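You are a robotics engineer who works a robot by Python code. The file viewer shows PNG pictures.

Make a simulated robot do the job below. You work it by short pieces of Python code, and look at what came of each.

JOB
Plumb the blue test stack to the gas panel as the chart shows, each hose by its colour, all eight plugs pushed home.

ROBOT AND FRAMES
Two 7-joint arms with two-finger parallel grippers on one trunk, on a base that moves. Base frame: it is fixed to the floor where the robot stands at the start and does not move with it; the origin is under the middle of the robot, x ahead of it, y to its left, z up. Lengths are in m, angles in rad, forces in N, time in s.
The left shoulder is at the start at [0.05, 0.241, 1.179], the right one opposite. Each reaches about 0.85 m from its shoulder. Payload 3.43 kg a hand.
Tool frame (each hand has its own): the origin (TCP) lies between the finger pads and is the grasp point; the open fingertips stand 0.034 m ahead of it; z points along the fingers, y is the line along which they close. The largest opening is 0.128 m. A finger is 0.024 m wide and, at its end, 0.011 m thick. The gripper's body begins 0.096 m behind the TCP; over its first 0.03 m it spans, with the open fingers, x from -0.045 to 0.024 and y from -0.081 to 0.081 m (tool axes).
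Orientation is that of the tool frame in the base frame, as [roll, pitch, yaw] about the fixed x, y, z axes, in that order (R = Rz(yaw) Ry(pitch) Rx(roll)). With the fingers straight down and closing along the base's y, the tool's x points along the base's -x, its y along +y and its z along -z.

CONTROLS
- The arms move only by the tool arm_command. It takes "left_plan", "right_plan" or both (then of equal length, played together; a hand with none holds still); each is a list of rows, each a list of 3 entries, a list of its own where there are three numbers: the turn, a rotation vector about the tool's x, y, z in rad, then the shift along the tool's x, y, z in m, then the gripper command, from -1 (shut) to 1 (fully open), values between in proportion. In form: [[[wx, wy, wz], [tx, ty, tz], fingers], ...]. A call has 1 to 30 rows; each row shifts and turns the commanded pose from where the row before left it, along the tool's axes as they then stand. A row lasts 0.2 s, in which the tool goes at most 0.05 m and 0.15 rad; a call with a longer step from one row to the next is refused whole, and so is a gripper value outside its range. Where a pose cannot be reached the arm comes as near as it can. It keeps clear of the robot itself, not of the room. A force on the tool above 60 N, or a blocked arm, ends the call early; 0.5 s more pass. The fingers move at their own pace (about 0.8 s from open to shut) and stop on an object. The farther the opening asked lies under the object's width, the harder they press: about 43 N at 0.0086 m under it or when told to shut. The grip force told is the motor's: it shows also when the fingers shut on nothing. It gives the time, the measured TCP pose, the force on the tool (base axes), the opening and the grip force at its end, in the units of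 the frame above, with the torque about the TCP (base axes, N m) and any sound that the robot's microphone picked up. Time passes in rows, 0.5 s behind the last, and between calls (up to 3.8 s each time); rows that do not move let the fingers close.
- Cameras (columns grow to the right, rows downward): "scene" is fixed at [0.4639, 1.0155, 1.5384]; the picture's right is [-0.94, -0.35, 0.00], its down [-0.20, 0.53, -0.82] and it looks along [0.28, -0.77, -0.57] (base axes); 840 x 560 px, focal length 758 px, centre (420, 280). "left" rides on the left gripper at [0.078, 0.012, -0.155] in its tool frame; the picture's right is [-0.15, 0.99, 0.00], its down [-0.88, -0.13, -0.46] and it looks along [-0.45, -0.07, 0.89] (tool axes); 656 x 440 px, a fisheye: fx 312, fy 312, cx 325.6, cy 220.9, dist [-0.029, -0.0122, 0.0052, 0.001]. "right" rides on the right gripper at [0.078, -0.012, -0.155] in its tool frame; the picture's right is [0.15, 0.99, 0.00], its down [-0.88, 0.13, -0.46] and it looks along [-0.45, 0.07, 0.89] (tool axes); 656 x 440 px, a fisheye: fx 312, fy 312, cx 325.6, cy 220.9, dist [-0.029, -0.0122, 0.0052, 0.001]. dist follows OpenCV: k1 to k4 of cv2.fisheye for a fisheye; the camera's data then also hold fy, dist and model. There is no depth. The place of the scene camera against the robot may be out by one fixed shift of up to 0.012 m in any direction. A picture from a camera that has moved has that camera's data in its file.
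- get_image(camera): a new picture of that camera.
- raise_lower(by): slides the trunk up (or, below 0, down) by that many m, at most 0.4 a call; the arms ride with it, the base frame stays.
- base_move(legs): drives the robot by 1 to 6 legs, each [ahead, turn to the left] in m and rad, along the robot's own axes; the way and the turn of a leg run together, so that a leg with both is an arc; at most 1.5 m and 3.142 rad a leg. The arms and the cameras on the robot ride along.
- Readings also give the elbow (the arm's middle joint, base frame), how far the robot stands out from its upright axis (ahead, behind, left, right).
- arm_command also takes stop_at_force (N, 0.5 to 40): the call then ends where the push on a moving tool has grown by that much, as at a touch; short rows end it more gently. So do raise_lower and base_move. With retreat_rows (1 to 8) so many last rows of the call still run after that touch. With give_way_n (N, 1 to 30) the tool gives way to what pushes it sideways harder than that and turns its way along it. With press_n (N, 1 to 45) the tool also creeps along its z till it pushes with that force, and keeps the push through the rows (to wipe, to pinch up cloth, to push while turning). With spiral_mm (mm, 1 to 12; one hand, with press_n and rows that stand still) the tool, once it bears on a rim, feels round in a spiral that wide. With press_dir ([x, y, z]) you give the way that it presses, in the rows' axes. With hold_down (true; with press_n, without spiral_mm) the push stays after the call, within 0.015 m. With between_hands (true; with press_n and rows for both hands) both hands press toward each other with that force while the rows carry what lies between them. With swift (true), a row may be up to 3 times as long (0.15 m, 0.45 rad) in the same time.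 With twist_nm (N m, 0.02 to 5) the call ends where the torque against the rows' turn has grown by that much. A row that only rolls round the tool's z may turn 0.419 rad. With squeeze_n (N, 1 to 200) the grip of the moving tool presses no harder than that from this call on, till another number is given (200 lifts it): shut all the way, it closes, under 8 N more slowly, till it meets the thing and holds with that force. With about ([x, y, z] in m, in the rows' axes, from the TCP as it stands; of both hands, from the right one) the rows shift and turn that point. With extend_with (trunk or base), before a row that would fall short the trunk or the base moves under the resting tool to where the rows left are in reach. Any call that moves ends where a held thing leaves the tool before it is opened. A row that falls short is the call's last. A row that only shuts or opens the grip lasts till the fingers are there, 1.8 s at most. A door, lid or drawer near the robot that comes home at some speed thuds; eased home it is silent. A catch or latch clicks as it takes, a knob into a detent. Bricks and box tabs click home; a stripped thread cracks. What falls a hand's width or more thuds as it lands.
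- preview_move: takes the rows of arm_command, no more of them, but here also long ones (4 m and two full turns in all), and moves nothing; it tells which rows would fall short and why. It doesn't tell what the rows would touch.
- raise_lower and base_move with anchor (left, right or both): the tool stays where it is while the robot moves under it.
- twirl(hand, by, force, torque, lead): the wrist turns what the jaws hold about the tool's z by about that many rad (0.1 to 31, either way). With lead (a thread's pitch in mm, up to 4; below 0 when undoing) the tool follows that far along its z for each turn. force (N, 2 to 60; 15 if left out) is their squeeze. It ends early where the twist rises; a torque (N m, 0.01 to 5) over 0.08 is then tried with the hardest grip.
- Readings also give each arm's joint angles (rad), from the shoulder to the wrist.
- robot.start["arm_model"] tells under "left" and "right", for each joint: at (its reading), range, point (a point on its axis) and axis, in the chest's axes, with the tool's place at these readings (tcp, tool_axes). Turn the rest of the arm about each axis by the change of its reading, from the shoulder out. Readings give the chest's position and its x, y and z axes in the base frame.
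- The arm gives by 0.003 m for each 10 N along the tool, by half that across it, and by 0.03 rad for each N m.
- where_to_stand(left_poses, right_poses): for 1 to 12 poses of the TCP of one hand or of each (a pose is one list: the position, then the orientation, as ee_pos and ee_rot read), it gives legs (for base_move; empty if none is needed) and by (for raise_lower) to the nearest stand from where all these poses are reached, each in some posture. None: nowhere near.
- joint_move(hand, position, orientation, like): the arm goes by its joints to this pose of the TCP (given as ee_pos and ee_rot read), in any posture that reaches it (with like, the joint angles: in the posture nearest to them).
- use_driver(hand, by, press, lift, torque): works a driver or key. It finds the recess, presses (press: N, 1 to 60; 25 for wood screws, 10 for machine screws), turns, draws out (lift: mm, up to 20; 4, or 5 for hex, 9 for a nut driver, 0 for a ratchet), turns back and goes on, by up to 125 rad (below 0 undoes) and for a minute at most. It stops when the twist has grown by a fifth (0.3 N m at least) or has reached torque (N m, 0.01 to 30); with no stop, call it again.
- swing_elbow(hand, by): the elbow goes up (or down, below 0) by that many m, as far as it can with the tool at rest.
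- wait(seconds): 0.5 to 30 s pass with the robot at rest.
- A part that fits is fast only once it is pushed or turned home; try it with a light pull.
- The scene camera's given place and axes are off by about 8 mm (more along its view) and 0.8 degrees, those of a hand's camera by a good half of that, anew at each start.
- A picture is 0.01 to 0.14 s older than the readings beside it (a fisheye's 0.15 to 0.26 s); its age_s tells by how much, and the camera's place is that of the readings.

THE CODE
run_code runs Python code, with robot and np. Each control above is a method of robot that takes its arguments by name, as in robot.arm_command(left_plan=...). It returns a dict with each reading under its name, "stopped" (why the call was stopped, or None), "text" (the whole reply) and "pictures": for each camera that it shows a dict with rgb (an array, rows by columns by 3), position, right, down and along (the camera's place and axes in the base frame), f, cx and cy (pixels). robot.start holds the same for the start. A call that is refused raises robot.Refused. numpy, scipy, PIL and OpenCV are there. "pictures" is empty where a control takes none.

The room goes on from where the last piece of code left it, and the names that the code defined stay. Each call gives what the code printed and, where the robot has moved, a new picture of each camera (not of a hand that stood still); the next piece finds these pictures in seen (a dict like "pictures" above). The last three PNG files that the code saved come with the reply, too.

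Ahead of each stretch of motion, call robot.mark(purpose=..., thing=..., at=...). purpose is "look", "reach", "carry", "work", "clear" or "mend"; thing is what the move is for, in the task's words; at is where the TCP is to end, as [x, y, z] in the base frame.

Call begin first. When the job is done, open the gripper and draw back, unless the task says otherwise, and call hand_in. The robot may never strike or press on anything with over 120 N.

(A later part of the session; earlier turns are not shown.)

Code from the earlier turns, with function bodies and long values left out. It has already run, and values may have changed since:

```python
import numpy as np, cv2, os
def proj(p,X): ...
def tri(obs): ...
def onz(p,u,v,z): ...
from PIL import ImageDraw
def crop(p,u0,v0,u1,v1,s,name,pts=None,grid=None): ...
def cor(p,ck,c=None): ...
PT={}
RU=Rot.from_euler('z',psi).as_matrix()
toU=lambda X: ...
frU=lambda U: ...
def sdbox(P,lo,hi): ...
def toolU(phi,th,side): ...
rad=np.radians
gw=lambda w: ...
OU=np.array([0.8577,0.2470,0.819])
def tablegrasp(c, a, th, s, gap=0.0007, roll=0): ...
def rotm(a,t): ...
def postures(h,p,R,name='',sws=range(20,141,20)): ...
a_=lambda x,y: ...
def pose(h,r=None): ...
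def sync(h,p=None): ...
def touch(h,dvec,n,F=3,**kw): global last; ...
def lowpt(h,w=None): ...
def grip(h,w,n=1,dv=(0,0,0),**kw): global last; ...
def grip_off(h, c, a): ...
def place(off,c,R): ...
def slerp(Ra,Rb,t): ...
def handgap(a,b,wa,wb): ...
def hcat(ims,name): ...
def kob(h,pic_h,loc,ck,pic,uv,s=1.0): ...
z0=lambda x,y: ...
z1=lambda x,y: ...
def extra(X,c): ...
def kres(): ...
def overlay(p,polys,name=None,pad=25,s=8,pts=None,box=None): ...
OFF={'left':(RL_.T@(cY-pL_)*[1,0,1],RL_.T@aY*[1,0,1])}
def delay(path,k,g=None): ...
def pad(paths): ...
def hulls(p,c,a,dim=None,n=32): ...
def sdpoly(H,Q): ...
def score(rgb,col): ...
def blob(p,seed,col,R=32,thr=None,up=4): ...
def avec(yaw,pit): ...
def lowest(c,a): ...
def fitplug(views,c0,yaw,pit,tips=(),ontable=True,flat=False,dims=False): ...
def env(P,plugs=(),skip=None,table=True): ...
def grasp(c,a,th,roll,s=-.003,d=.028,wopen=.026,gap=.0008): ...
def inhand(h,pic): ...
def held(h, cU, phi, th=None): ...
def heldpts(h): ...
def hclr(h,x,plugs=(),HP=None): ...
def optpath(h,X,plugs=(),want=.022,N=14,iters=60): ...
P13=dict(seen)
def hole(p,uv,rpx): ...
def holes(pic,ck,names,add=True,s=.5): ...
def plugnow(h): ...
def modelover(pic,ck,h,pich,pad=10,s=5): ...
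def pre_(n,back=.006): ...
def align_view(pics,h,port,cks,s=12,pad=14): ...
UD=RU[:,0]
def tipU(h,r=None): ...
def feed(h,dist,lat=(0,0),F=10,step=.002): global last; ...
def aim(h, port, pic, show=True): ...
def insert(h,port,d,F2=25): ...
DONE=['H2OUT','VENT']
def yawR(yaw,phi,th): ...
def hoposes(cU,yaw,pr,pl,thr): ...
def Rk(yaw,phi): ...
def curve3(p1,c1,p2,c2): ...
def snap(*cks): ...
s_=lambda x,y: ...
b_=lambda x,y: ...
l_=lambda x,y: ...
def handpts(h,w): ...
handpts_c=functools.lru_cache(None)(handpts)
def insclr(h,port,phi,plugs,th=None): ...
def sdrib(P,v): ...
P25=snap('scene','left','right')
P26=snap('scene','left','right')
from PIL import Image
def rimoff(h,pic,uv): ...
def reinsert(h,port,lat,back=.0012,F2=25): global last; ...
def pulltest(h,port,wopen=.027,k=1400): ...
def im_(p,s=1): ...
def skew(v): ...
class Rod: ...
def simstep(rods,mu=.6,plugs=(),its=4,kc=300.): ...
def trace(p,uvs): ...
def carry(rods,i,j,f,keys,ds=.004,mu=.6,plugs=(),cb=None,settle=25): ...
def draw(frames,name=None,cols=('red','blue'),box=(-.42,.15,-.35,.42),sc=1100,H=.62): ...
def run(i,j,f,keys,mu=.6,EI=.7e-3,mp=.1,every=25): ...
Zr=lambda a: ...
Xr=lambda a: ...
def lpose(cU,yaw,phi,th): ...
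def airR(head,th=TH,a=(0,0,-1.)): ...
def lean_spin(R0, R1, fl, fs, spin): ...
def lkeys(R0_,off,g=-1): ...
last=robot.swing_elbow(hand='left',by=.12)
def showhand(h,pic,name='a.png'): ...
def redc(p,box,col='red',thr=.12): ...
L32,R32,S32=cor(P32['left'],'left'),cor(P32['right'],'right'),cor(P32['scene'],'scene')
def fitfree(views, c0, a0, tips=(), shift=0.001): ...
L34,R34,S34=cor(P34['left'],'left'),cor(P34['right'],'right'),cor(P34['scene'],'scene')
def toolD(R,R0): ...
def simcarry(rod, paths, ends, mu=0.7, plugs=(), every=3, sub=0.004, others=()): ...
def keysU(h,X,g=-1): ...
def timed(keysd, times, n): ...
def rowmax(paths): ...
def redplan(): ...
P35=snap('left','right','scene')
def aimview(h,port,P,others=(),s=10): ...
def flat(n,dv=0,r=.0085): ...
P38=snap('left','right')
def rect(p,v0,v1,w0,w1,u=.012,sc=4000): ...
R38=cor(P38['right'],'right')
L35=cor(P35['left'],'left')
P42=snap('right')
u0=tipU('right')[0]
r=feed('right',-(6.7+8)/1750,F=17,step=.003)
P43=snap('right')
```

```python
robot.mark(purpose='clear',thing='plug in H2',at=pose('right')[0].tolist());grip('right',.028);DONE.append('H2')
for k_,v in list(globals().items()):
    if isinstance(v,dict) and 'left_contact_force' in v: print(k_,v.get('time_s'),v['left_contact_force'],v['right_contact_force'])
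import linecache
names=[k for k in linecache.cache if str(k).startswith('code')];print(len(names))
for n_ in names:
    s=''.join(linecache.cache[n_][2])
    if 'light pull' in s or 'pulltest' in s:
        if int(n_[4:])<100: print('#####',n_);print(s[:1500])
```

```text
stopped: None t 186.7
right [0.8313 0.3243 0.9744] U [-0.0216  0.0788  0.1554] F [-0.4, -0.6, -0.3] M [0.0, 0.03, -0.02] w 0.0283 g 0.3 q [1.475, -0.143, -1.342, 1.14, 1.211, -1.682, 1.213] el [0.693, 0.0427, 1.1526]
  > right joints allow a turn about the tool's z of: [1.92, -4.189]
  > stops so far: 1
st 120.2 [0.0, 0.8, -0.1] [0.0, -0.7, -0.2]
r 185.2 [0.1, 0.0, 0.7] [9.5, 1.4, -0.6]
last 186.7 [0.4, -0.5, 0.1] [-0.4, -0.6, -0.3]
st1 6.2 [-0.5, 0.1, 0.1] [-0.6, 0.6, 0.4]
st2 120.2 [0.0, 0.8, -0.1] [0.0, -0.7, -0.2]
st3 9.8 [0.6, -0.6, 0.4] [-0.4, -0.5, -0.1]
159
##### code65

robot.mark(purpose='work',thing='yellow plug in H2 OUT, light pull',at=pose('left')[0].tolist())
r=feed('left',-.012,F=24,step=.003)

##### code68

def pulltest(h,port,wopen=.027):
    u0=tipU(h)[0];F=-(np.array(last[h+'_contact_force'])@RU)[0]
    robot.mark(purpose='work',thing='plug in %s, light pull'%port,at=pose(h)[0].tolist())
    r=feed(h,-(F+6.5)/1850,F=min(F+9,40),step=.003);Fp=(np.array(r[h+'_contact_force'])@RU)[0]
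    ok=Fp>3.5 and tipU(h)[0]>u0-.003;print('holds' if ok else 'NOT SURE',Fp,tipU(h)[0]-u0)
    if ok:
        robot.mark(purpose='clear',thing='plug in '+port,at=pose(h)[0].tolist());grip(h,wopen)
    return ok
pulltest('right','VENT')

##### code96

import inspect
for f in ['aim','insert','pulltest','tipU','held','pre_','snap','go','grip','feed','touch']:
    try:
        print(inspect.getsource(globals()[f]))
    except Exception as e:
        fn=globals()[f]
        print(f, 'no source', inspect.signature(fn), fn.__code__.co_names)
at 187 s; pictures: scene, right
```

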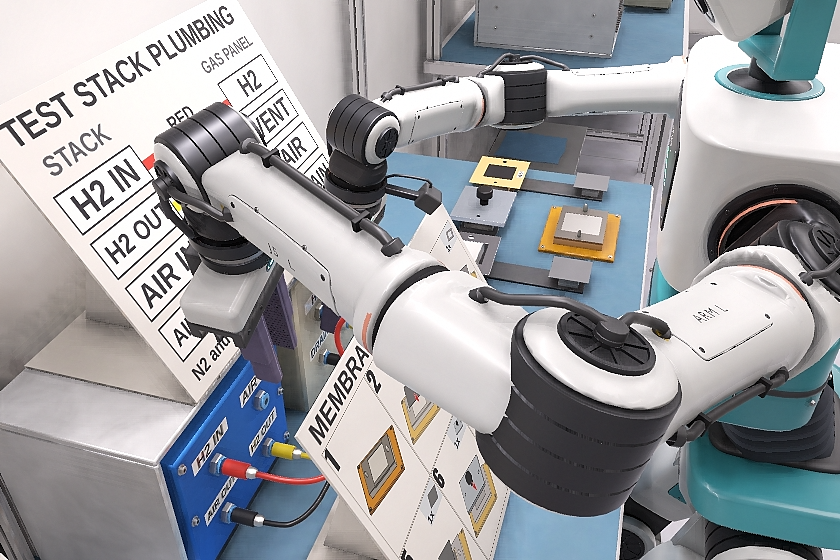

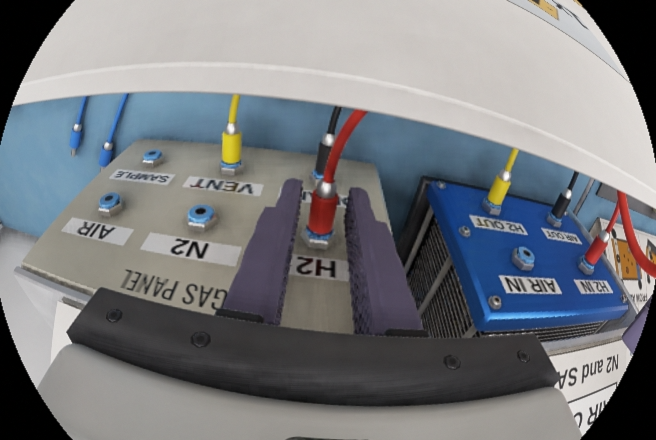

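```python
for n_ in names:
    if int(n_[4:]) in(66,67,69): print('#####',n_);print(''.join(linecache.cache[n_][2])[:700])
P44=snap('left','right','scene');L44,R44,S44=cor(P44['left'],'left'),cor(P44['right'],'right'),cor(P44['scene'],'scene')
def seat(p,n,s=12,pad=9):
    c=PT[n]+UD*(-.0125);return overlay(p,hulls(p,c,UD)[:1],pad=pad,s=s)
def plain(p,n,s=14,r=20):
    uv=proj(p,PT[n]-UD*.008).astype(int);im=crop(p,uv[0]-r,uv[1]-r,uv[0]+r,uv[1]+r,s,'/tmp/t.bmp');ImageDraw.Draw(im).text((30,40),n,fill='white');return im
hcat([plain(R34,'VENT'),plain(R34,'DRAIN'),plain(R34,'H2OUT')],'a.png')
hcat([plain(S44,'H2OUT',s=11,r=25),plain(S44,'AIROUT',s=11,r=25),plain(S44,'H2IN',s=11,r=25)],'b.png')
```

```text
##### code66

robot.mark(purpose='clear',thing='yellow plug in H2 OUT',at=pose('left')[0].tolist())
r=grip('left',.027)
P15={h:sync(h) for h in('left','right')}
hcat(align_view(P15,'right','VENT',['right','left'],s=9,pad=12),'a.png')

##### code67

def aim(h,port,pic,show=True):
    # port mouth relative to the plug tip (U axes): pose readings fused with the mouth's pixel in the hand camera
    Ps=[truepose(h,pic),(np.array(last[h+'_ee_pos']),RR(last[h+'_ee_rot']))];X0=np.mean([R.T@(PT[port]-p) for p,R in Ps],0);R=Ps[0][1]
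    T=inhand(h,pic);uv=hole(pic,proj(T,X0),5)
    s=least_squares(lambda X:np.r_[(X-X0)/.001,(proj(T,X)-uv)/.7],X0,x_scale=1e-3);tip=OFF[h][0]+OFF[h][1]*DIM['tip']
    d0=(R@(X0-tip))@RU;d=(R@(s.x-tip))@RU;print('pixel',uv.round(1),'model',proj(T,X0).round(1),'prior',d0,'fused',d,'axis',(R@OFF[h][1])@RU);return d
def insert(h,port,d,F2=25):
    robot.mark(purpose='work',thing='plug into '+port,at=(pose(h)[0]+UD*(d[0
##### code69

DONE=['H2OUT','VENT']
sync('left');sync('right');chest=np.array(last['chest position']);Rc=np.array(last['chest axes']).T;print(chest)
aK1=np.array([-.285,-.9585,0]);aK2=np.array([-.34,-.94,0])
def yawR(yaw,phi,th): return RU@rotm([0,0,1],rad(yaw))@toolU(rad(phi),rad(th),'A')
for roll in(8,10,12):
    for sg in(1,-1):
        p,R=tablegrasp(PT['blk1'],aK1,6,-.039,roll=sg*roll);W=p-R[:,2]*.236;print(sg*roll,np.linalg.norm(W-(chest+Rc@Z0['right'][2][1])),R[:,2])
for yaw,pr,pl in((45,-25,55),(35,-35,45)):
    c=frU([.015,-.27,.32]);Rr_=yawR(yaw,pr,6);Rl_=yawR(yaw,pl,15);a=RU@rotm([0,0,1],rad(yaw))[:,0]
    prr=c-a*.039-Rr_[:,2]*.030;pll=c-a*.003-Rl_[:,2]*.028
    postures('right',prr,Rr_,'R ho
at 187 s; pictures: a.png, b.png
```

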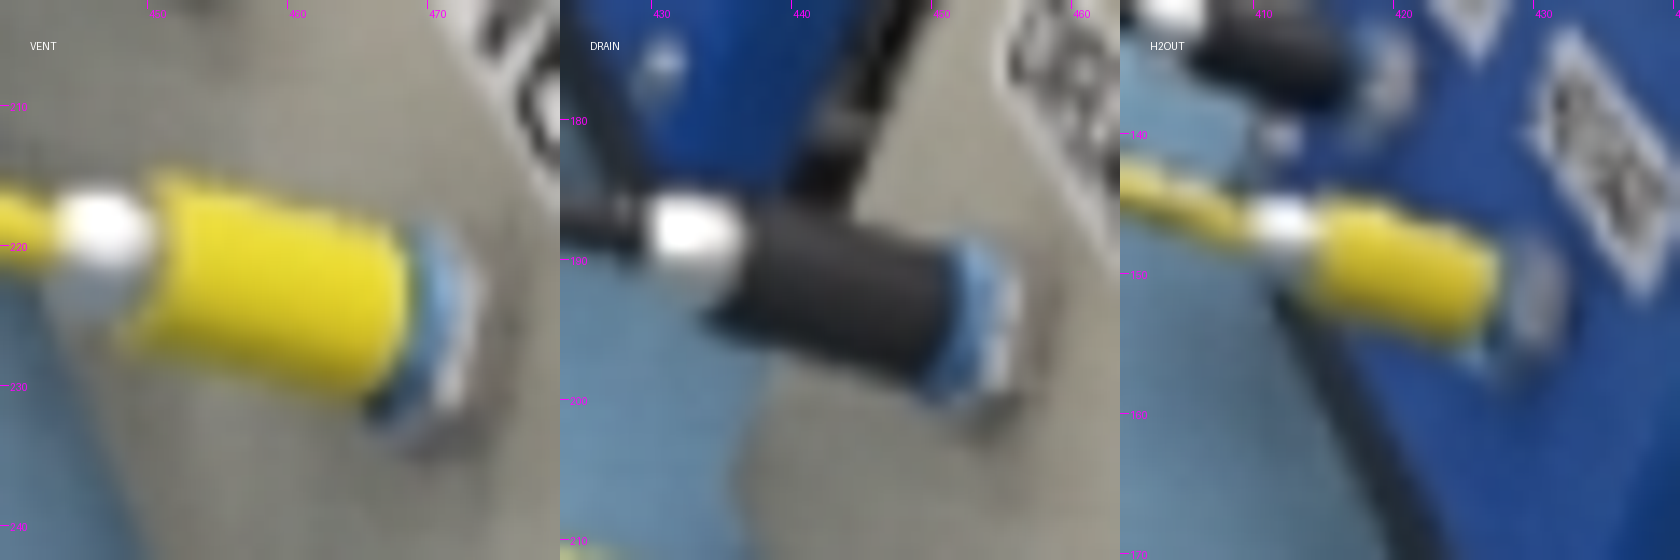

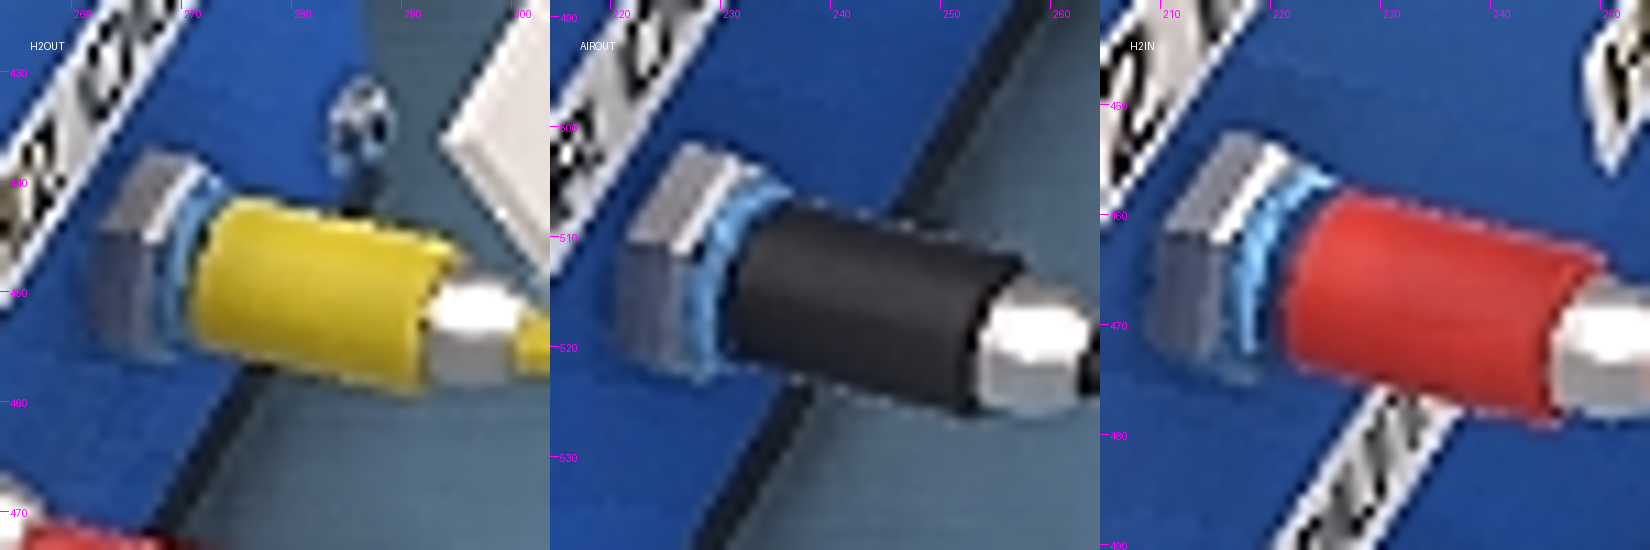

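```python
def axial(p,n,sc=11000):
    # picture resampled on the plane through the port's axis that faces the camera: columns = u
    o=np.array(p['position']);e=np.cross(UD,PT[n]-o);e/=np.linalg.norm(e)
    uu,tt=np.meshgrid(np.arange(-.042,.02,1/sc),np.arange(-.014,.014,1/sc));X=PT[n]+uu.ravel()[:,None]*UD+tt.ravel()[:,None]*e
    uv=proj(p,X).astype(np.float32).reshape(*uu.shape,2);im=Image.fromarray(cv2.remap(p['rgb'],uv[...,0],uv[...,1],cv2.INTER_CUBIC));d=ImageDraw.Draw(im)
    for u in np.arange(-.04,.02,.005): d.line([((u+.042)*sc,0),((u+.042)*sc,12)],fill='magenta');d.text(((u+.042)*sc+2,12),'%d'%round(u*1000),fill='magenta')
    dd=(PT[n]-o)/np.linalg.norm(PT[n]-o);d.text((5,40),'%s %.0f deg'%(n,np.degrees(np.arcsin(dd@UD))),fill='white');return im
rows=[[axial(R38,'VENT'),axial(R38,'DRAIN')],[axial(L35,'VENT'),axial(L35,'DRAIN')],[axial(R34,'VENT'),axial(R34,'DRAIN')],[axial(S44,'H2OUT'),axial(S44,'H2IN')]]
w_,h_=rows[0][0].size;o=Image.new('RGB',(2*w_,4*h_))
for i,rw in enumerate(rows):
    for j,m in enumerate(rw): o.paste(m,(j*w_,i*h_))
o.save('a.png')
```

```text
at 187 s; pictures: a.png
```

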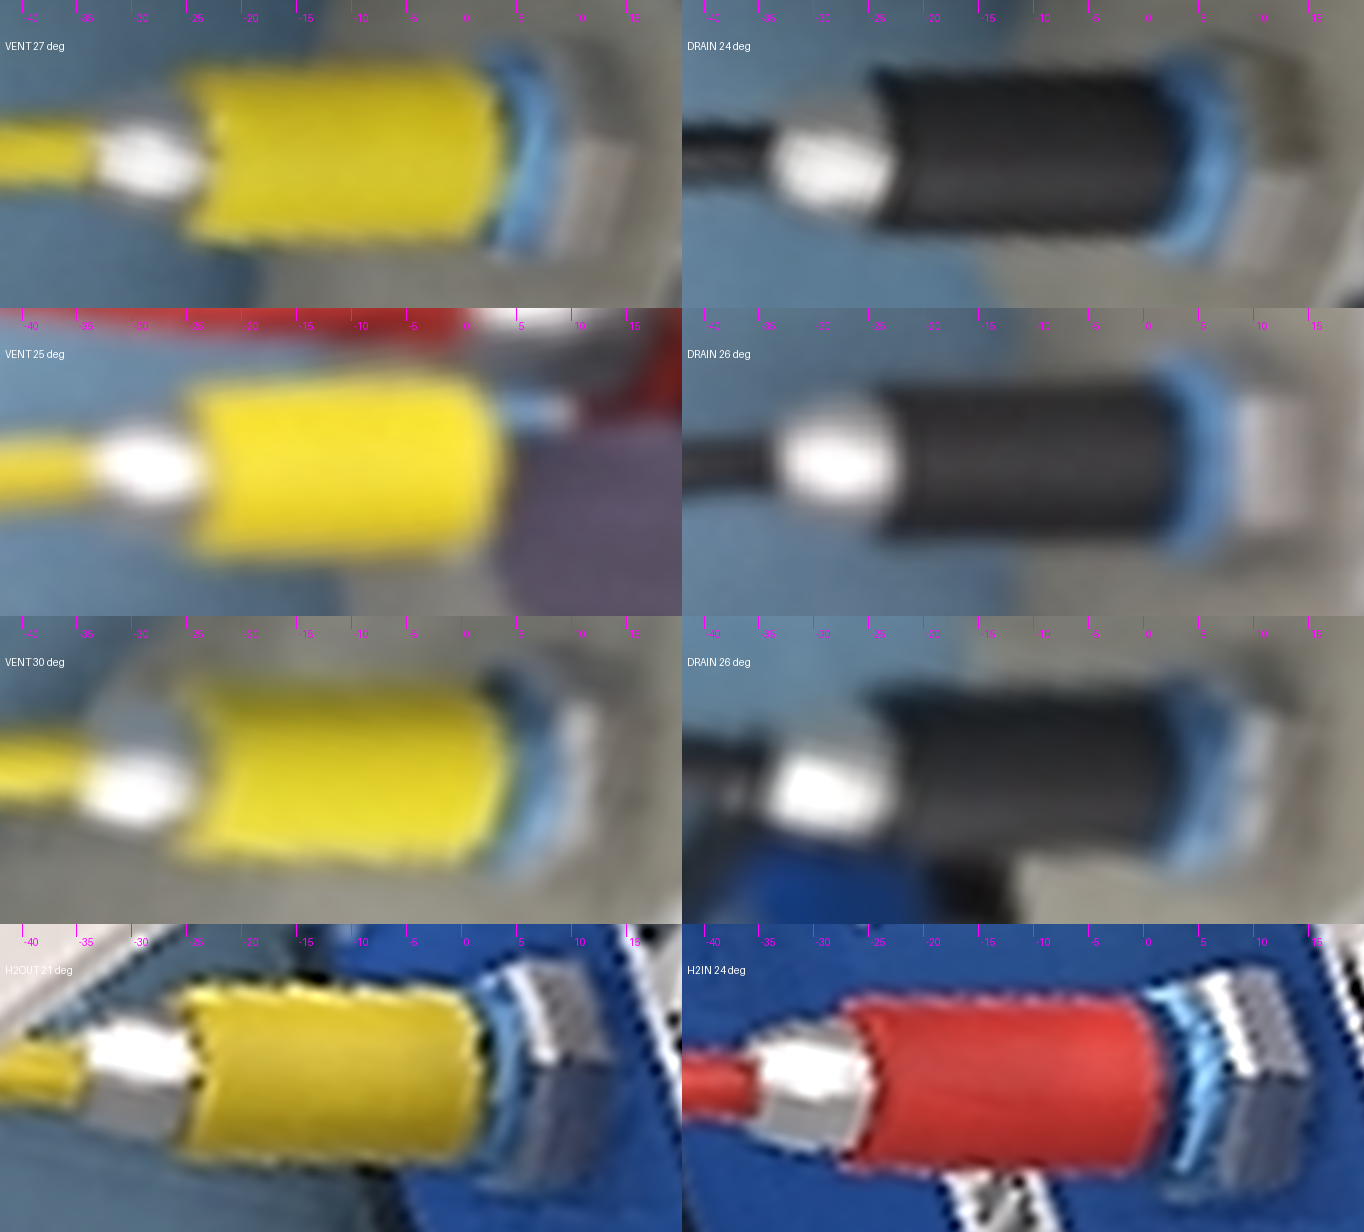

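```python
L38=cor(P38['left'],'left')
rows=[[axial(S44,'AIROUT'),axial(S44,'H2IN')],[axial(L44,'H2OUT'),axial(L44,'H2IN')],[axial(R44,'H2'),axial(L38,'H2IN')],[axial(R44,'H2OUT'),axial(R44,'H2IN')]]
o=Image.new('RGB',(2*w_,4*h_))
for i,rw in enumerate(rows):
    for j,m in enumerate(rw): o.paste(m,(j*w_,i*h_))
o.save('a.png')
```

```text
at 187 s; pictures: a.png
```

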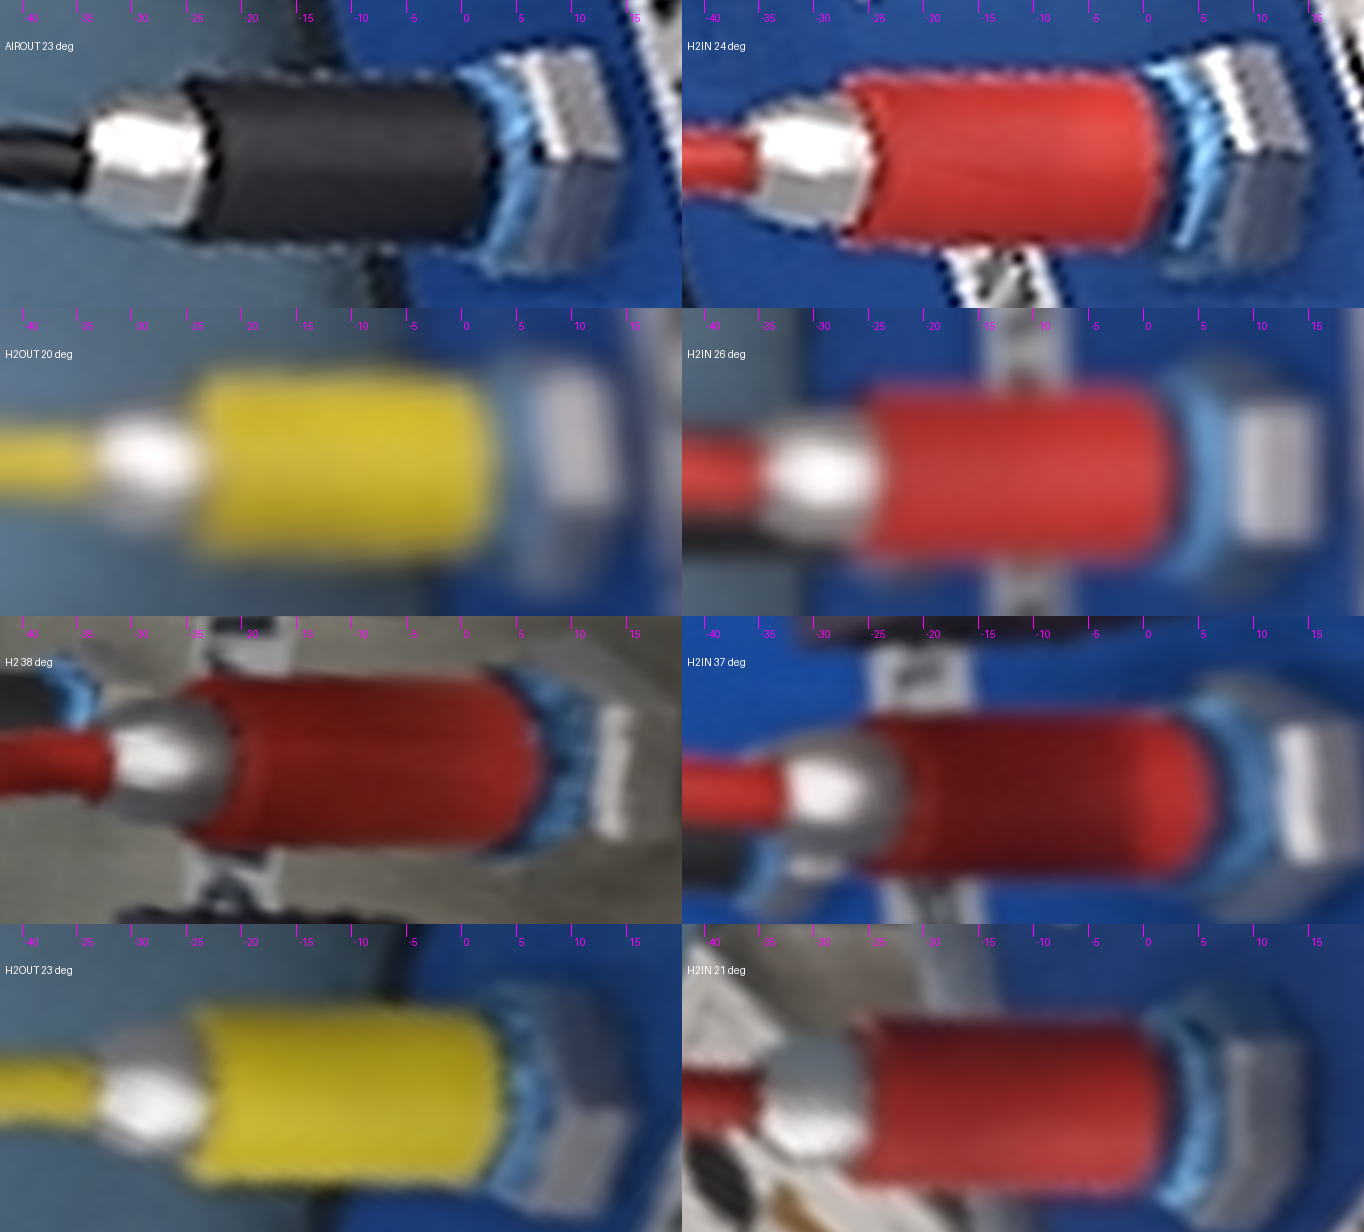

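```python
im_(P44['left'],2).save('a.png');im_(P44['right'],2).save('b.png');im_(P44['scene'],2).crop((400,500,800,1120)).resize((800,1240)).save('c.png')
```

```text
at 187 s; pictures: a.png, b.png, c.png
```

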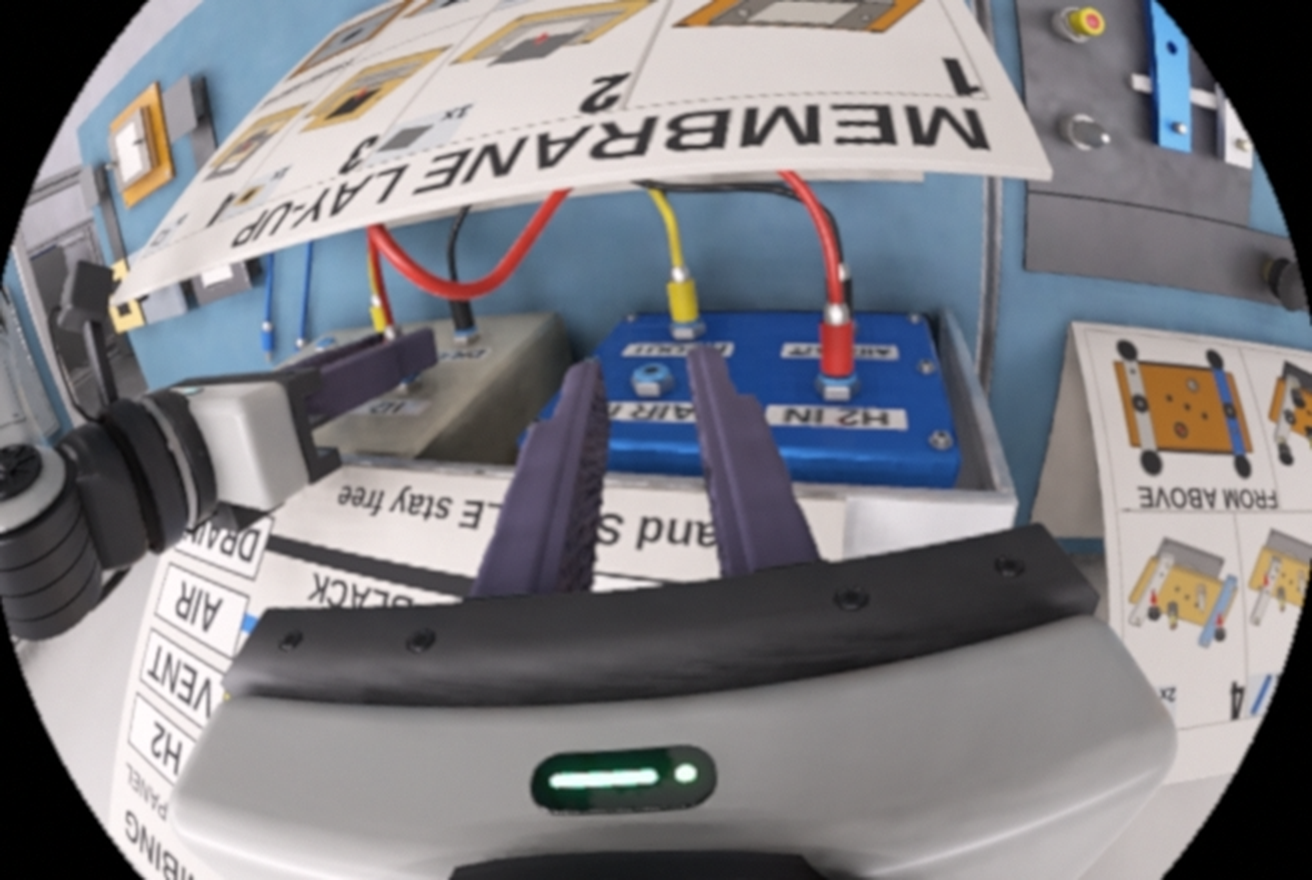

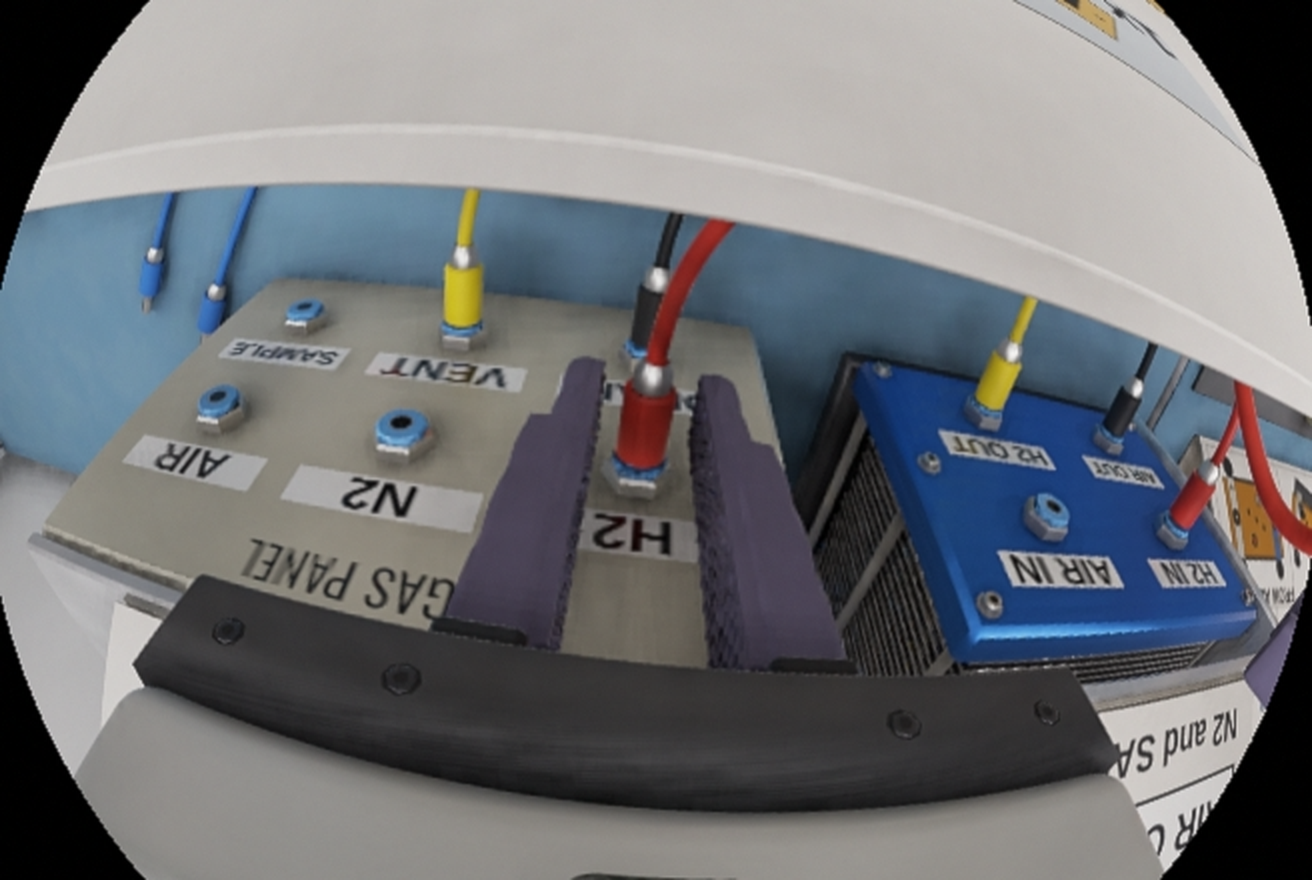

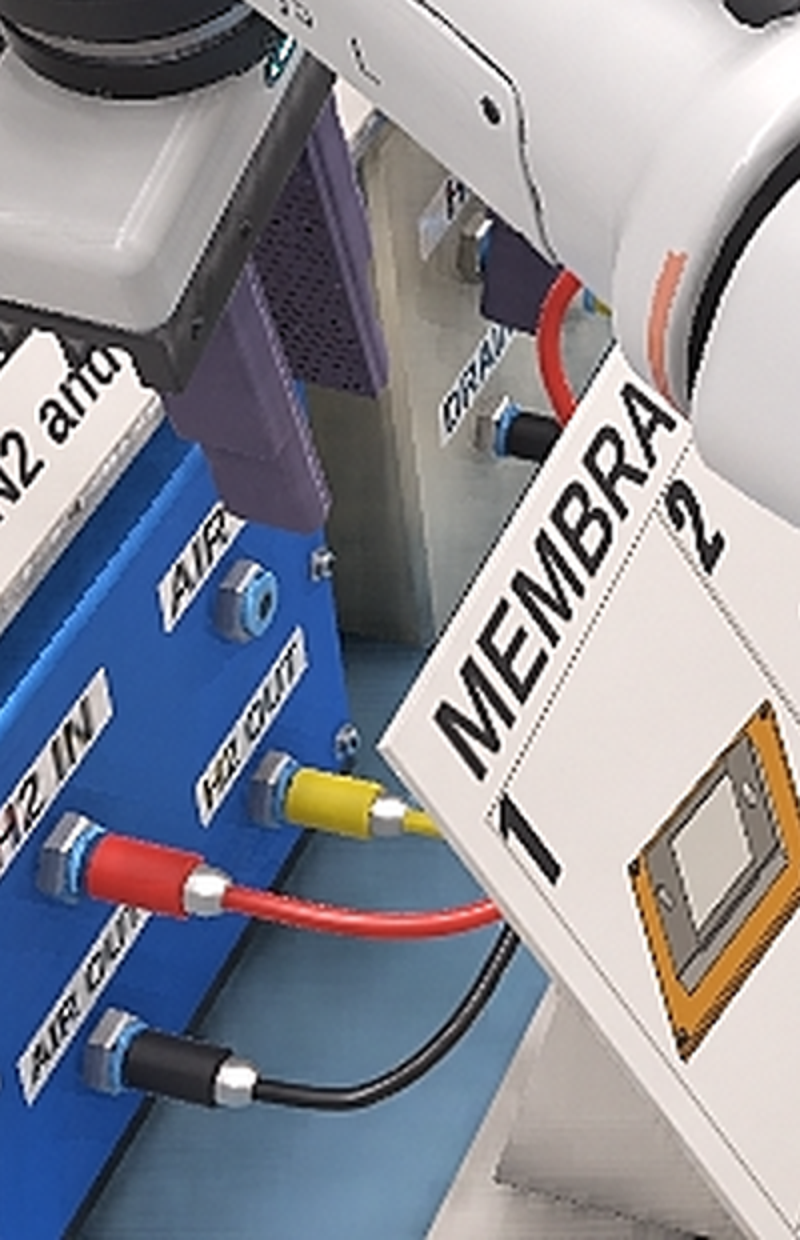

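```python
X,e=tri([(L44,228,146),(S44,(400+550/2)/2,(500+340/2)/2)]);print('red arch',toU(X),e)
X,e=tri([(L44,262,122),(R44,640,262)]);print('red arch 2',toU(X),e)
R35=cor(P35['right'],'right')
for nm,p in(('R38',R38),('R35',R35),('R32',R32)):
    print(nm,[proj(p,frU(x)).round(0) for x in((.033,-.184,.008),(.006,-.233,.008))])
hcat([crop(R38,125,110,235,215,6,'/tmp/t.bmp'),crop(R35,260,100,350,190,7,'/tmp/t.bmp')],'a.png')
```

```text
red arch [-0.07    0.1926  0.1977] [0.0014 0.0014]
red arch 2 [-0.0834  0.2396  0.22  ] [0.0095 0.0095]
R38 [array([198., 181.]), array([156., 162.])]
R35 [array([316., 153.]), array([288., 141.])]
R32 [array([484., 279.]), array([477., 311.])]
at 187 s; pictures: a.png
```

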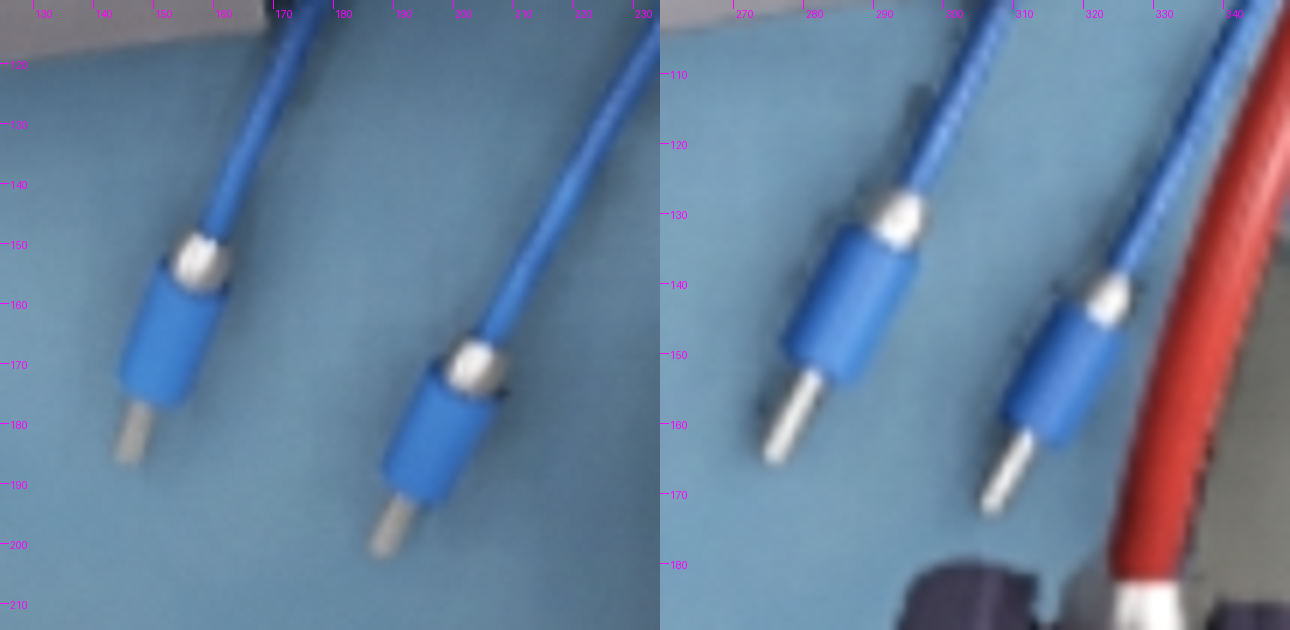

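```python
cB1,aB1,_=fitplug([(R38,blob(R38,(198,183),'blue',R=20)),(R35,blob(R35,(317,153),'blue',R=18)),(R32,blob(R32,(484,279),'blue',R=16))],frU([.033,-.184,.008]),rad(-25),0,tips=[(R38,(188.2,200.6),None,.7),(R35,(306.7,171.7),None,.7),(R38,(205.7,165.5),-.0215,1),(R35,(325.5,138.5),-.0215,1)],flat=True)
cB2,aB2,_=fitplug([(R38,blob(R38,(153,166),'blue',R=20)),(R35,blob(R35,(286,143),'blue',R=18)),(R32,blob(R32,(479,313),'blue',R=16))],frU([.008,-.235,.008]),rad(-25),0,tips=[(R38,(145.7,185),None,.7),(R35,(275.6,164.3),None,.7),(R38,(159.8,148),-.0215,1),(R35,(296,127),-.0215,1)],flat=True)
hcat([overlay(p,hulls(p,cB1,aB1)+hulls(p,cB2,aB2),pad=8,s=6) for p in(R38,R35,R32)],'a.png')
# gasket corner and blue hose line
g1,e=tri([(cor(P26['right'],'right'),82.5,188),(cor(P25['right'],'right'),401/2.2,272/2.2),(cor(P13['right'],'right'),433/2.2,339/2.2)]);print('gasket corner then',toU(g1),e)
crop(R38,40,0,340,215,5,'b.png')
```

```text
c [0.9008 0.0651 0.8278] U [ 0.032  -0.1842  0.0088] yaw -25.1 pitch 0.1 dims [0.0125 0.0078 0.03  ] cost 23.0 sd [0.0003 0.0002 0.0003 0.0171 0.0093]
c [0.88   0.0122 0.8272] U [ 0.0079 -0.2357  0.0082] yaw -24.1 pitch 0.1 dims [0.0125 0.0078 0.03  ] cost 22.3 sd [0.0003 0.0002 0.0002 0.0163 0.0093]
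box 135 137 6
box 264 117 6
box 452 260 6
gasket corner then [-0.0532 -0.205   0.0241] [0.0014 0.0006 0.0017]
at 187 s; pictures: a.png, b.png
```

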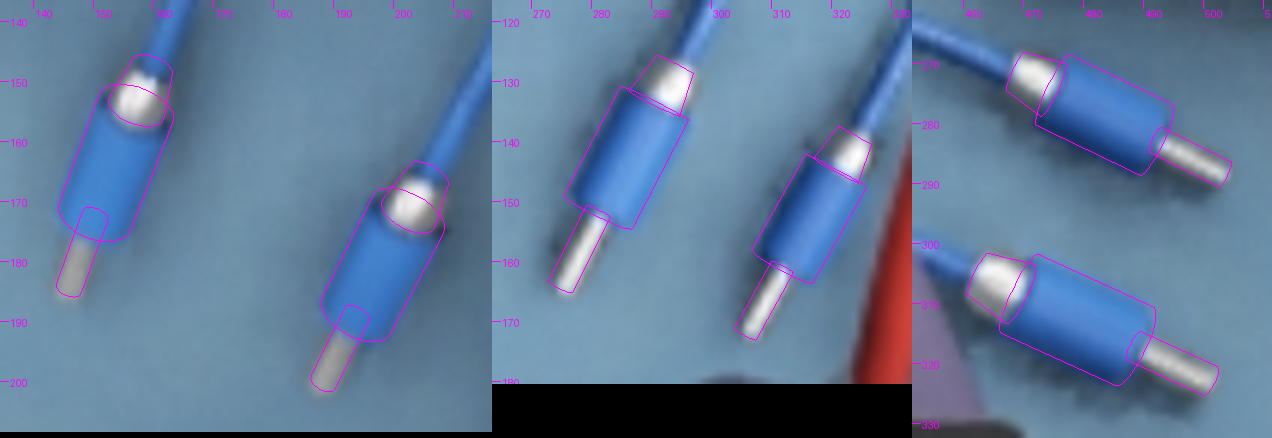

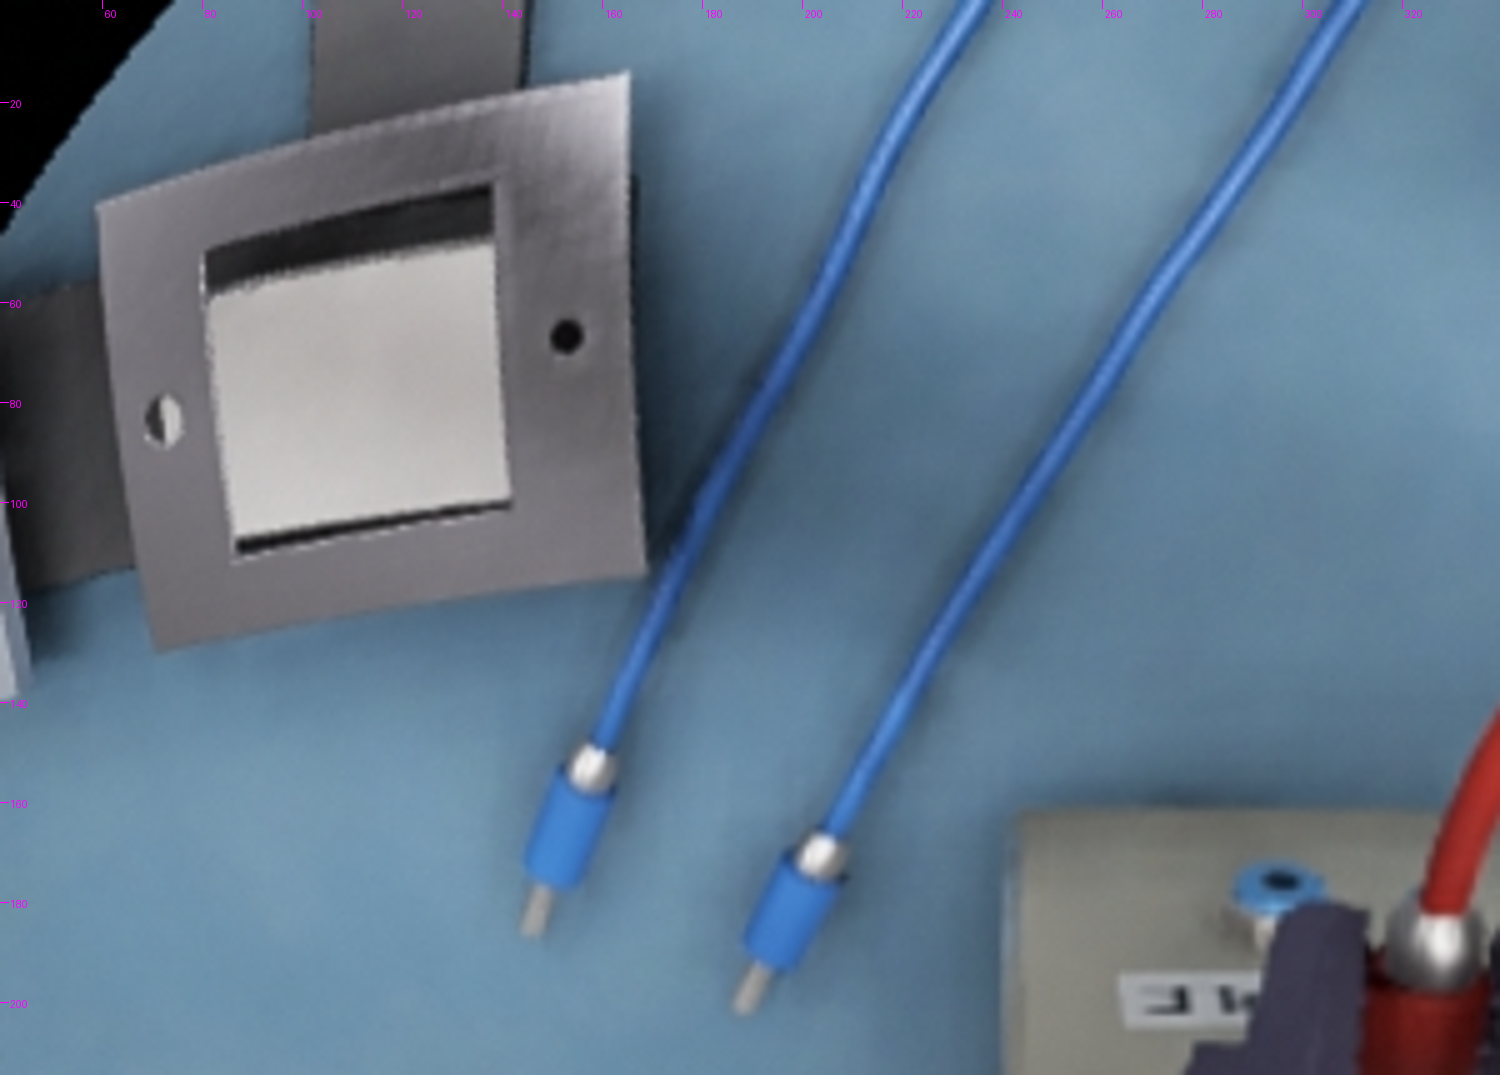

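```python
GK=np.array([toU(onz(R38,40+x/5,y/5,OU[2]+.0245)) for x,y in((647,575),(628,72),(97,207),(158,652))]);print(GK.round(3))
def gaskd(P):
    e1=GK[1]-GK[0];L1=np.linalg.norm(e1);e1/=L1;e2=np.cross([0,0,1],e1);L2=(GK[3]-GK[0])@e2
    Q=(P-GK[0])@np.stack([e1,e2*np.sign(L2),[0,0,1]],1);return sdbox(Q,[0,0,-.001],[L1,abs(L2),.001])
for s_ in(-.035,-.038):
  for th in(-10,-5,0,5):
    for roll in(0,8):
        p,R=tablegrasp(cB2,aB2,th,s_,roll=roll) if th>=0 else tablegrasp(cB2,aB2,th,s_,gap=.0007+.024*np.sin(rad(-th)),roll=roll)
        f,b=handpts_c('right',.018);F=toU(f@R.T+p);B=toU(b@R.T+p);D=env(np.vstack([F,B]),DONE)
        print(s_,th,roll,'z',(R[:,2]@RU).round(2),'gasket %.3f unit %.3f ports %.3f table %.4f'%(gaskd(F).min(),D['unit'].min(),D['ports'].min(),D['table'].min()))
```

```text
[[-0.054 -0.208  0.024]
 [-0.155 -0.212  0.024]
 [-0.149 -0.333  0.024]
 [-0.049 -0.328  0.024]]
-0.035 -10 0 z [-0.15  0.08 -0.98] gasket 0.011 unit 0.016 ports 0.059 table 0.0014
-0.035 -10 8 z [-0.09  0.2  -0.98] gasket 0.010 unit 0.035 ports 0.077 table 0.0013
-0.035 -5 0 z [-0.08  0.04 -1.  ] gasket 0.010 unit 0.015 ports 0.054 table 0.0014
-0.035 -5 8 z [-0.01  0.16 -0.99] gasket 0.009 unit 0.034 ports 0.072 table 0.0013
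-0.035 0 0 z [ 0.  0. -1.] gasket 0.008 unit 0.015 ports 0.049 table 0.0014
-0.035 0 8 z [ 0.06  0.12 -0.99] gasket 0.007 unit 0.033 ports 0.068 table 0.0013
-0.035 5 0 z [ 0.08 -0.04 -1.  ] gasket 0.007 unit 0.015 ports 0.047 table 0.0014
-0.035 5 8 z [ 0.14  0.08 -0.99] gasket 0.006 unit 0.033 ports 0.066 table 0.0013
-0.038 -10 0 z [-0.15  0.08 -0.98] gasket 0.008 unit 0.015 ports 0.057 table 0.0014
-0.038 -10 8 z [-0.09  0.2  -0.98] gasket 0.008 unit 0.034 ports 0.076 table 0.0013
-0.038 -5 0 z [-0.08  0.04 -1.  ] gasket 0.007 unit 0.015 ports 0.052 table 0.0014
-0.038 -5 8 z [-0.01  0.16 -0.99] gasket 0.006 unit 0.034 ports 0.071 table 0.0013
-0.038 0 0 z [ 0.  0. -1.] gasket 0.006 unit 0.015 ports 0.048 table 0.0014
-0.038 0 8 z [ 0.06  0.12 -0.99] gasket 0.005 unit 0.033 ports 0.067 table 0.0013
-0.038 5 0 z [ 0.08 -0.04 -1.  ] gasket 0.005 unit 0.015 ports 0.047 table 0.0014
-0.038 5 8 z [ 0.14  0.08 -0.99] gasket 0.003 unit 0.033 ports 0.066 table 0.0013
at 187 s; pictures: none, as the robot has not moved
```

```python
chest=np.array(last['chest position']);Rc=np.array(last['chest axes']).T
for roll in(0,8,12,16):
    p,R=grasp(cB2,aB2,11,roll,wopen=.026);f,b=handpts_c('right',.026);F=toU(f@R.T+p);B=toU(b@R.T+p);D=env(np.vstack([F,B]),DONE)
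    print(roll,'z',(R[:,2]@RU).round(2),'plug in tool',(R.T@(cB2-p)).round(4),'gasket %.3f unit %.3f ports %.3f table %.4f'%(gaskd(F).min(),D['unit'].min(),D['ports'].min(),D['table'].min()))
OFF['right']=(np.array([-.003,0,.029]),np.array([-np.cos(rad(11)),0,np.sin(rad(11))]))
for phi in(-60,-45,-30,-15,0): print('AIR',phi,insclr('right','AIR',phi,DONE))
for phi in(-10,0,10,20): print('AIRIN',phi,insclr('left','AIRIN',phi,DONE,th=10))
for hd in(-50,-60,-70):
    R=airR(hd,10);p=frU([-.13,-.21,.19])-R[:,2]*.027;f,b=handpts_c('left',.04);D=env(toU(b@R.T+p),DONE);print({k:round(float(v.min()),3) for k,v in D.items() if v.min()<.08},'wrist',toU(p-R[:,2]*.236).round(3))
    postures('left',p,R,'air %d'%hd,sws=(80,100,120))
for pit in(40,55):
    R=RU@rotm([0,1,0],rad(-pit))@toolU(0,rad(11),'A');p=frU([-.09,-.2,.70])-R[:,2]*.029;postures('right',p,R,'hold %d'%pit,sws=(40,60,80,100))
```

```text
0 z [ 0.17 -0.09 -0.98] plug in tool [-0.0029 -0.      0.0296] gasket 0.029 unit 0.015 ports 0.052 table 0.0010
8 z [ 0.23  0.03 -0.97] plug in tool [-0.0029 -0.      0.0327] gasket 0.026 unit 0.033 ports 0.069 table 0.0007
12 z [ 0.26  0.09 -0.96] plug in tool [-0.0029 -0.      0.0343] gasket 0.024 unit 0.043 ports 0.078 table 0.0006
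16 z [ 0.3   0.15 -0.94] plug in tool [-0.0029  0.      0.0358] gasket 0.022 unit 0.053 ports 0.089 table 0.0005
AIR -60 ['0.048 unit', '0.038 unit']
AIR -45 ['0.041 unit', '0.028 unit']
AIR -30 ['0.040 unit', '0.028 fpchart']
AIR -15 ['0.033 card', '0.027 fpchart']
AIR 0 ['0.026 card', '0.029 fpchart']
AIRIN -10 ['0.024 card', '0.025 pchart']
AIRIN 0 ['0.027 card', '0.028 fpchart']
AIRIN 10 ['0.024 card', '0.023 card']
AIRIN 20 ['0.017 card', '0.013 card']
{'card': 0.02} wrist [-0.296 -0.012  0.236]
-- air -50
80 el [0.65 0.5  1.07] clr -0.002 [ 1.21  0.15 -1.78  2.02 -0.27 -1.07 -1.59]
100 el [0.68 0.48 1.16] clr 0.031 [ 1.49  0.05 -2.    2.02 -0.24 -1.14 -1.27]
120 el [0.68 0.43 1.23] clr 0.073 [ 1.74 -0.09 -2.19  2.02 -0.18 -1.21 -0.95]
{'card': 0.008, 'ribs': 0.075} wrist [-0.26   0.014  0.236]
-- air -60
80 el [0.64 0.54 1.07] clr 0.006 [ 1.2   0.28 -1.72  2.01 -0.24 -0.74 -1.67]
100 el [0.67 0.52 1.16] clr 0.031 [ 1.49  0.2  -1.98  2.01 -0.35 -0.83 -1.26] | [ 1.49  0.2  -1.98  2.01  2.8   0.83  1.88]
120 el [0.67 0.48 1.23] clr 0.052 [ 1.74  0.05 -2.21  2.01 -0.4  -0.94 -0.9 ] | [ 1.74  0.05 -2.21  2.01  2.75  0.94  2.24]
{'card': 0.01, 'ribs': 0.036} wrist [-0.219  0.033  0.236]
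-- air -70
80 el [0.63 0.57 1.07] clr 0.013 [ 1.19  0.36 -1.65  1.94 -0.12 -0.41 -1.81]
100 el [0.66 0.55 1.16] clr 0.016 [ 1.48  0.3  -1.95  1.94 -0.51 -0.5  -1.17] | [ 1.48  0.3  -1.95  1.94  2.64  0.5   1.97]
120 el [0.67 0.51 1.23] clr 0.016 [ 1.74  0.16 -2.21  1.94 -0.68 -0.67 -0.73] | [ 1.74  0.16 -2.21  1.94  2.46  0.67  2.41]
-- hold 40
40 el [ 0.61 -0.06  1.4 ] clr 0.307 
60 el [ 0.59 -0.1   1.41] clr 0.307 
80 el [ 0.56 -0.13  1.43] clr 0.307 
100 el [ 0.51 -0.15  1.45] clr 0.307 [ 2.74  0.38 -1.46  0.99  1.68 -1.88  0.64] | [ 2.74  0.38 -1.46  0.99 -1.46  1.88 -2.5 ]
-- hold 55
40 el [ 0.65 -0.06  1.36] clr 0.307 
60 el [ 0.62 -0.12  1.38] clr 0.307 
80 el [ 0.57 -0.17  1.4 ] clr 0.307 [ 2.46  0.47 -0.99  1.38  1.24 -1.96  0.78] | [ 2.46  0.47 -0.99  1.38 -1.9   1.96 -2.36]
100 el [ 0.51 -0.19  1.42] clr 0.307 [ 2.7   0.55 -1.38  1.38  1.52 -1.73  0.82] | [ 2.7   0.55 -1.38  1.38 -1.62  1.73 -2.32]
at 187 s; pictures: none, as the robot has not moved
```

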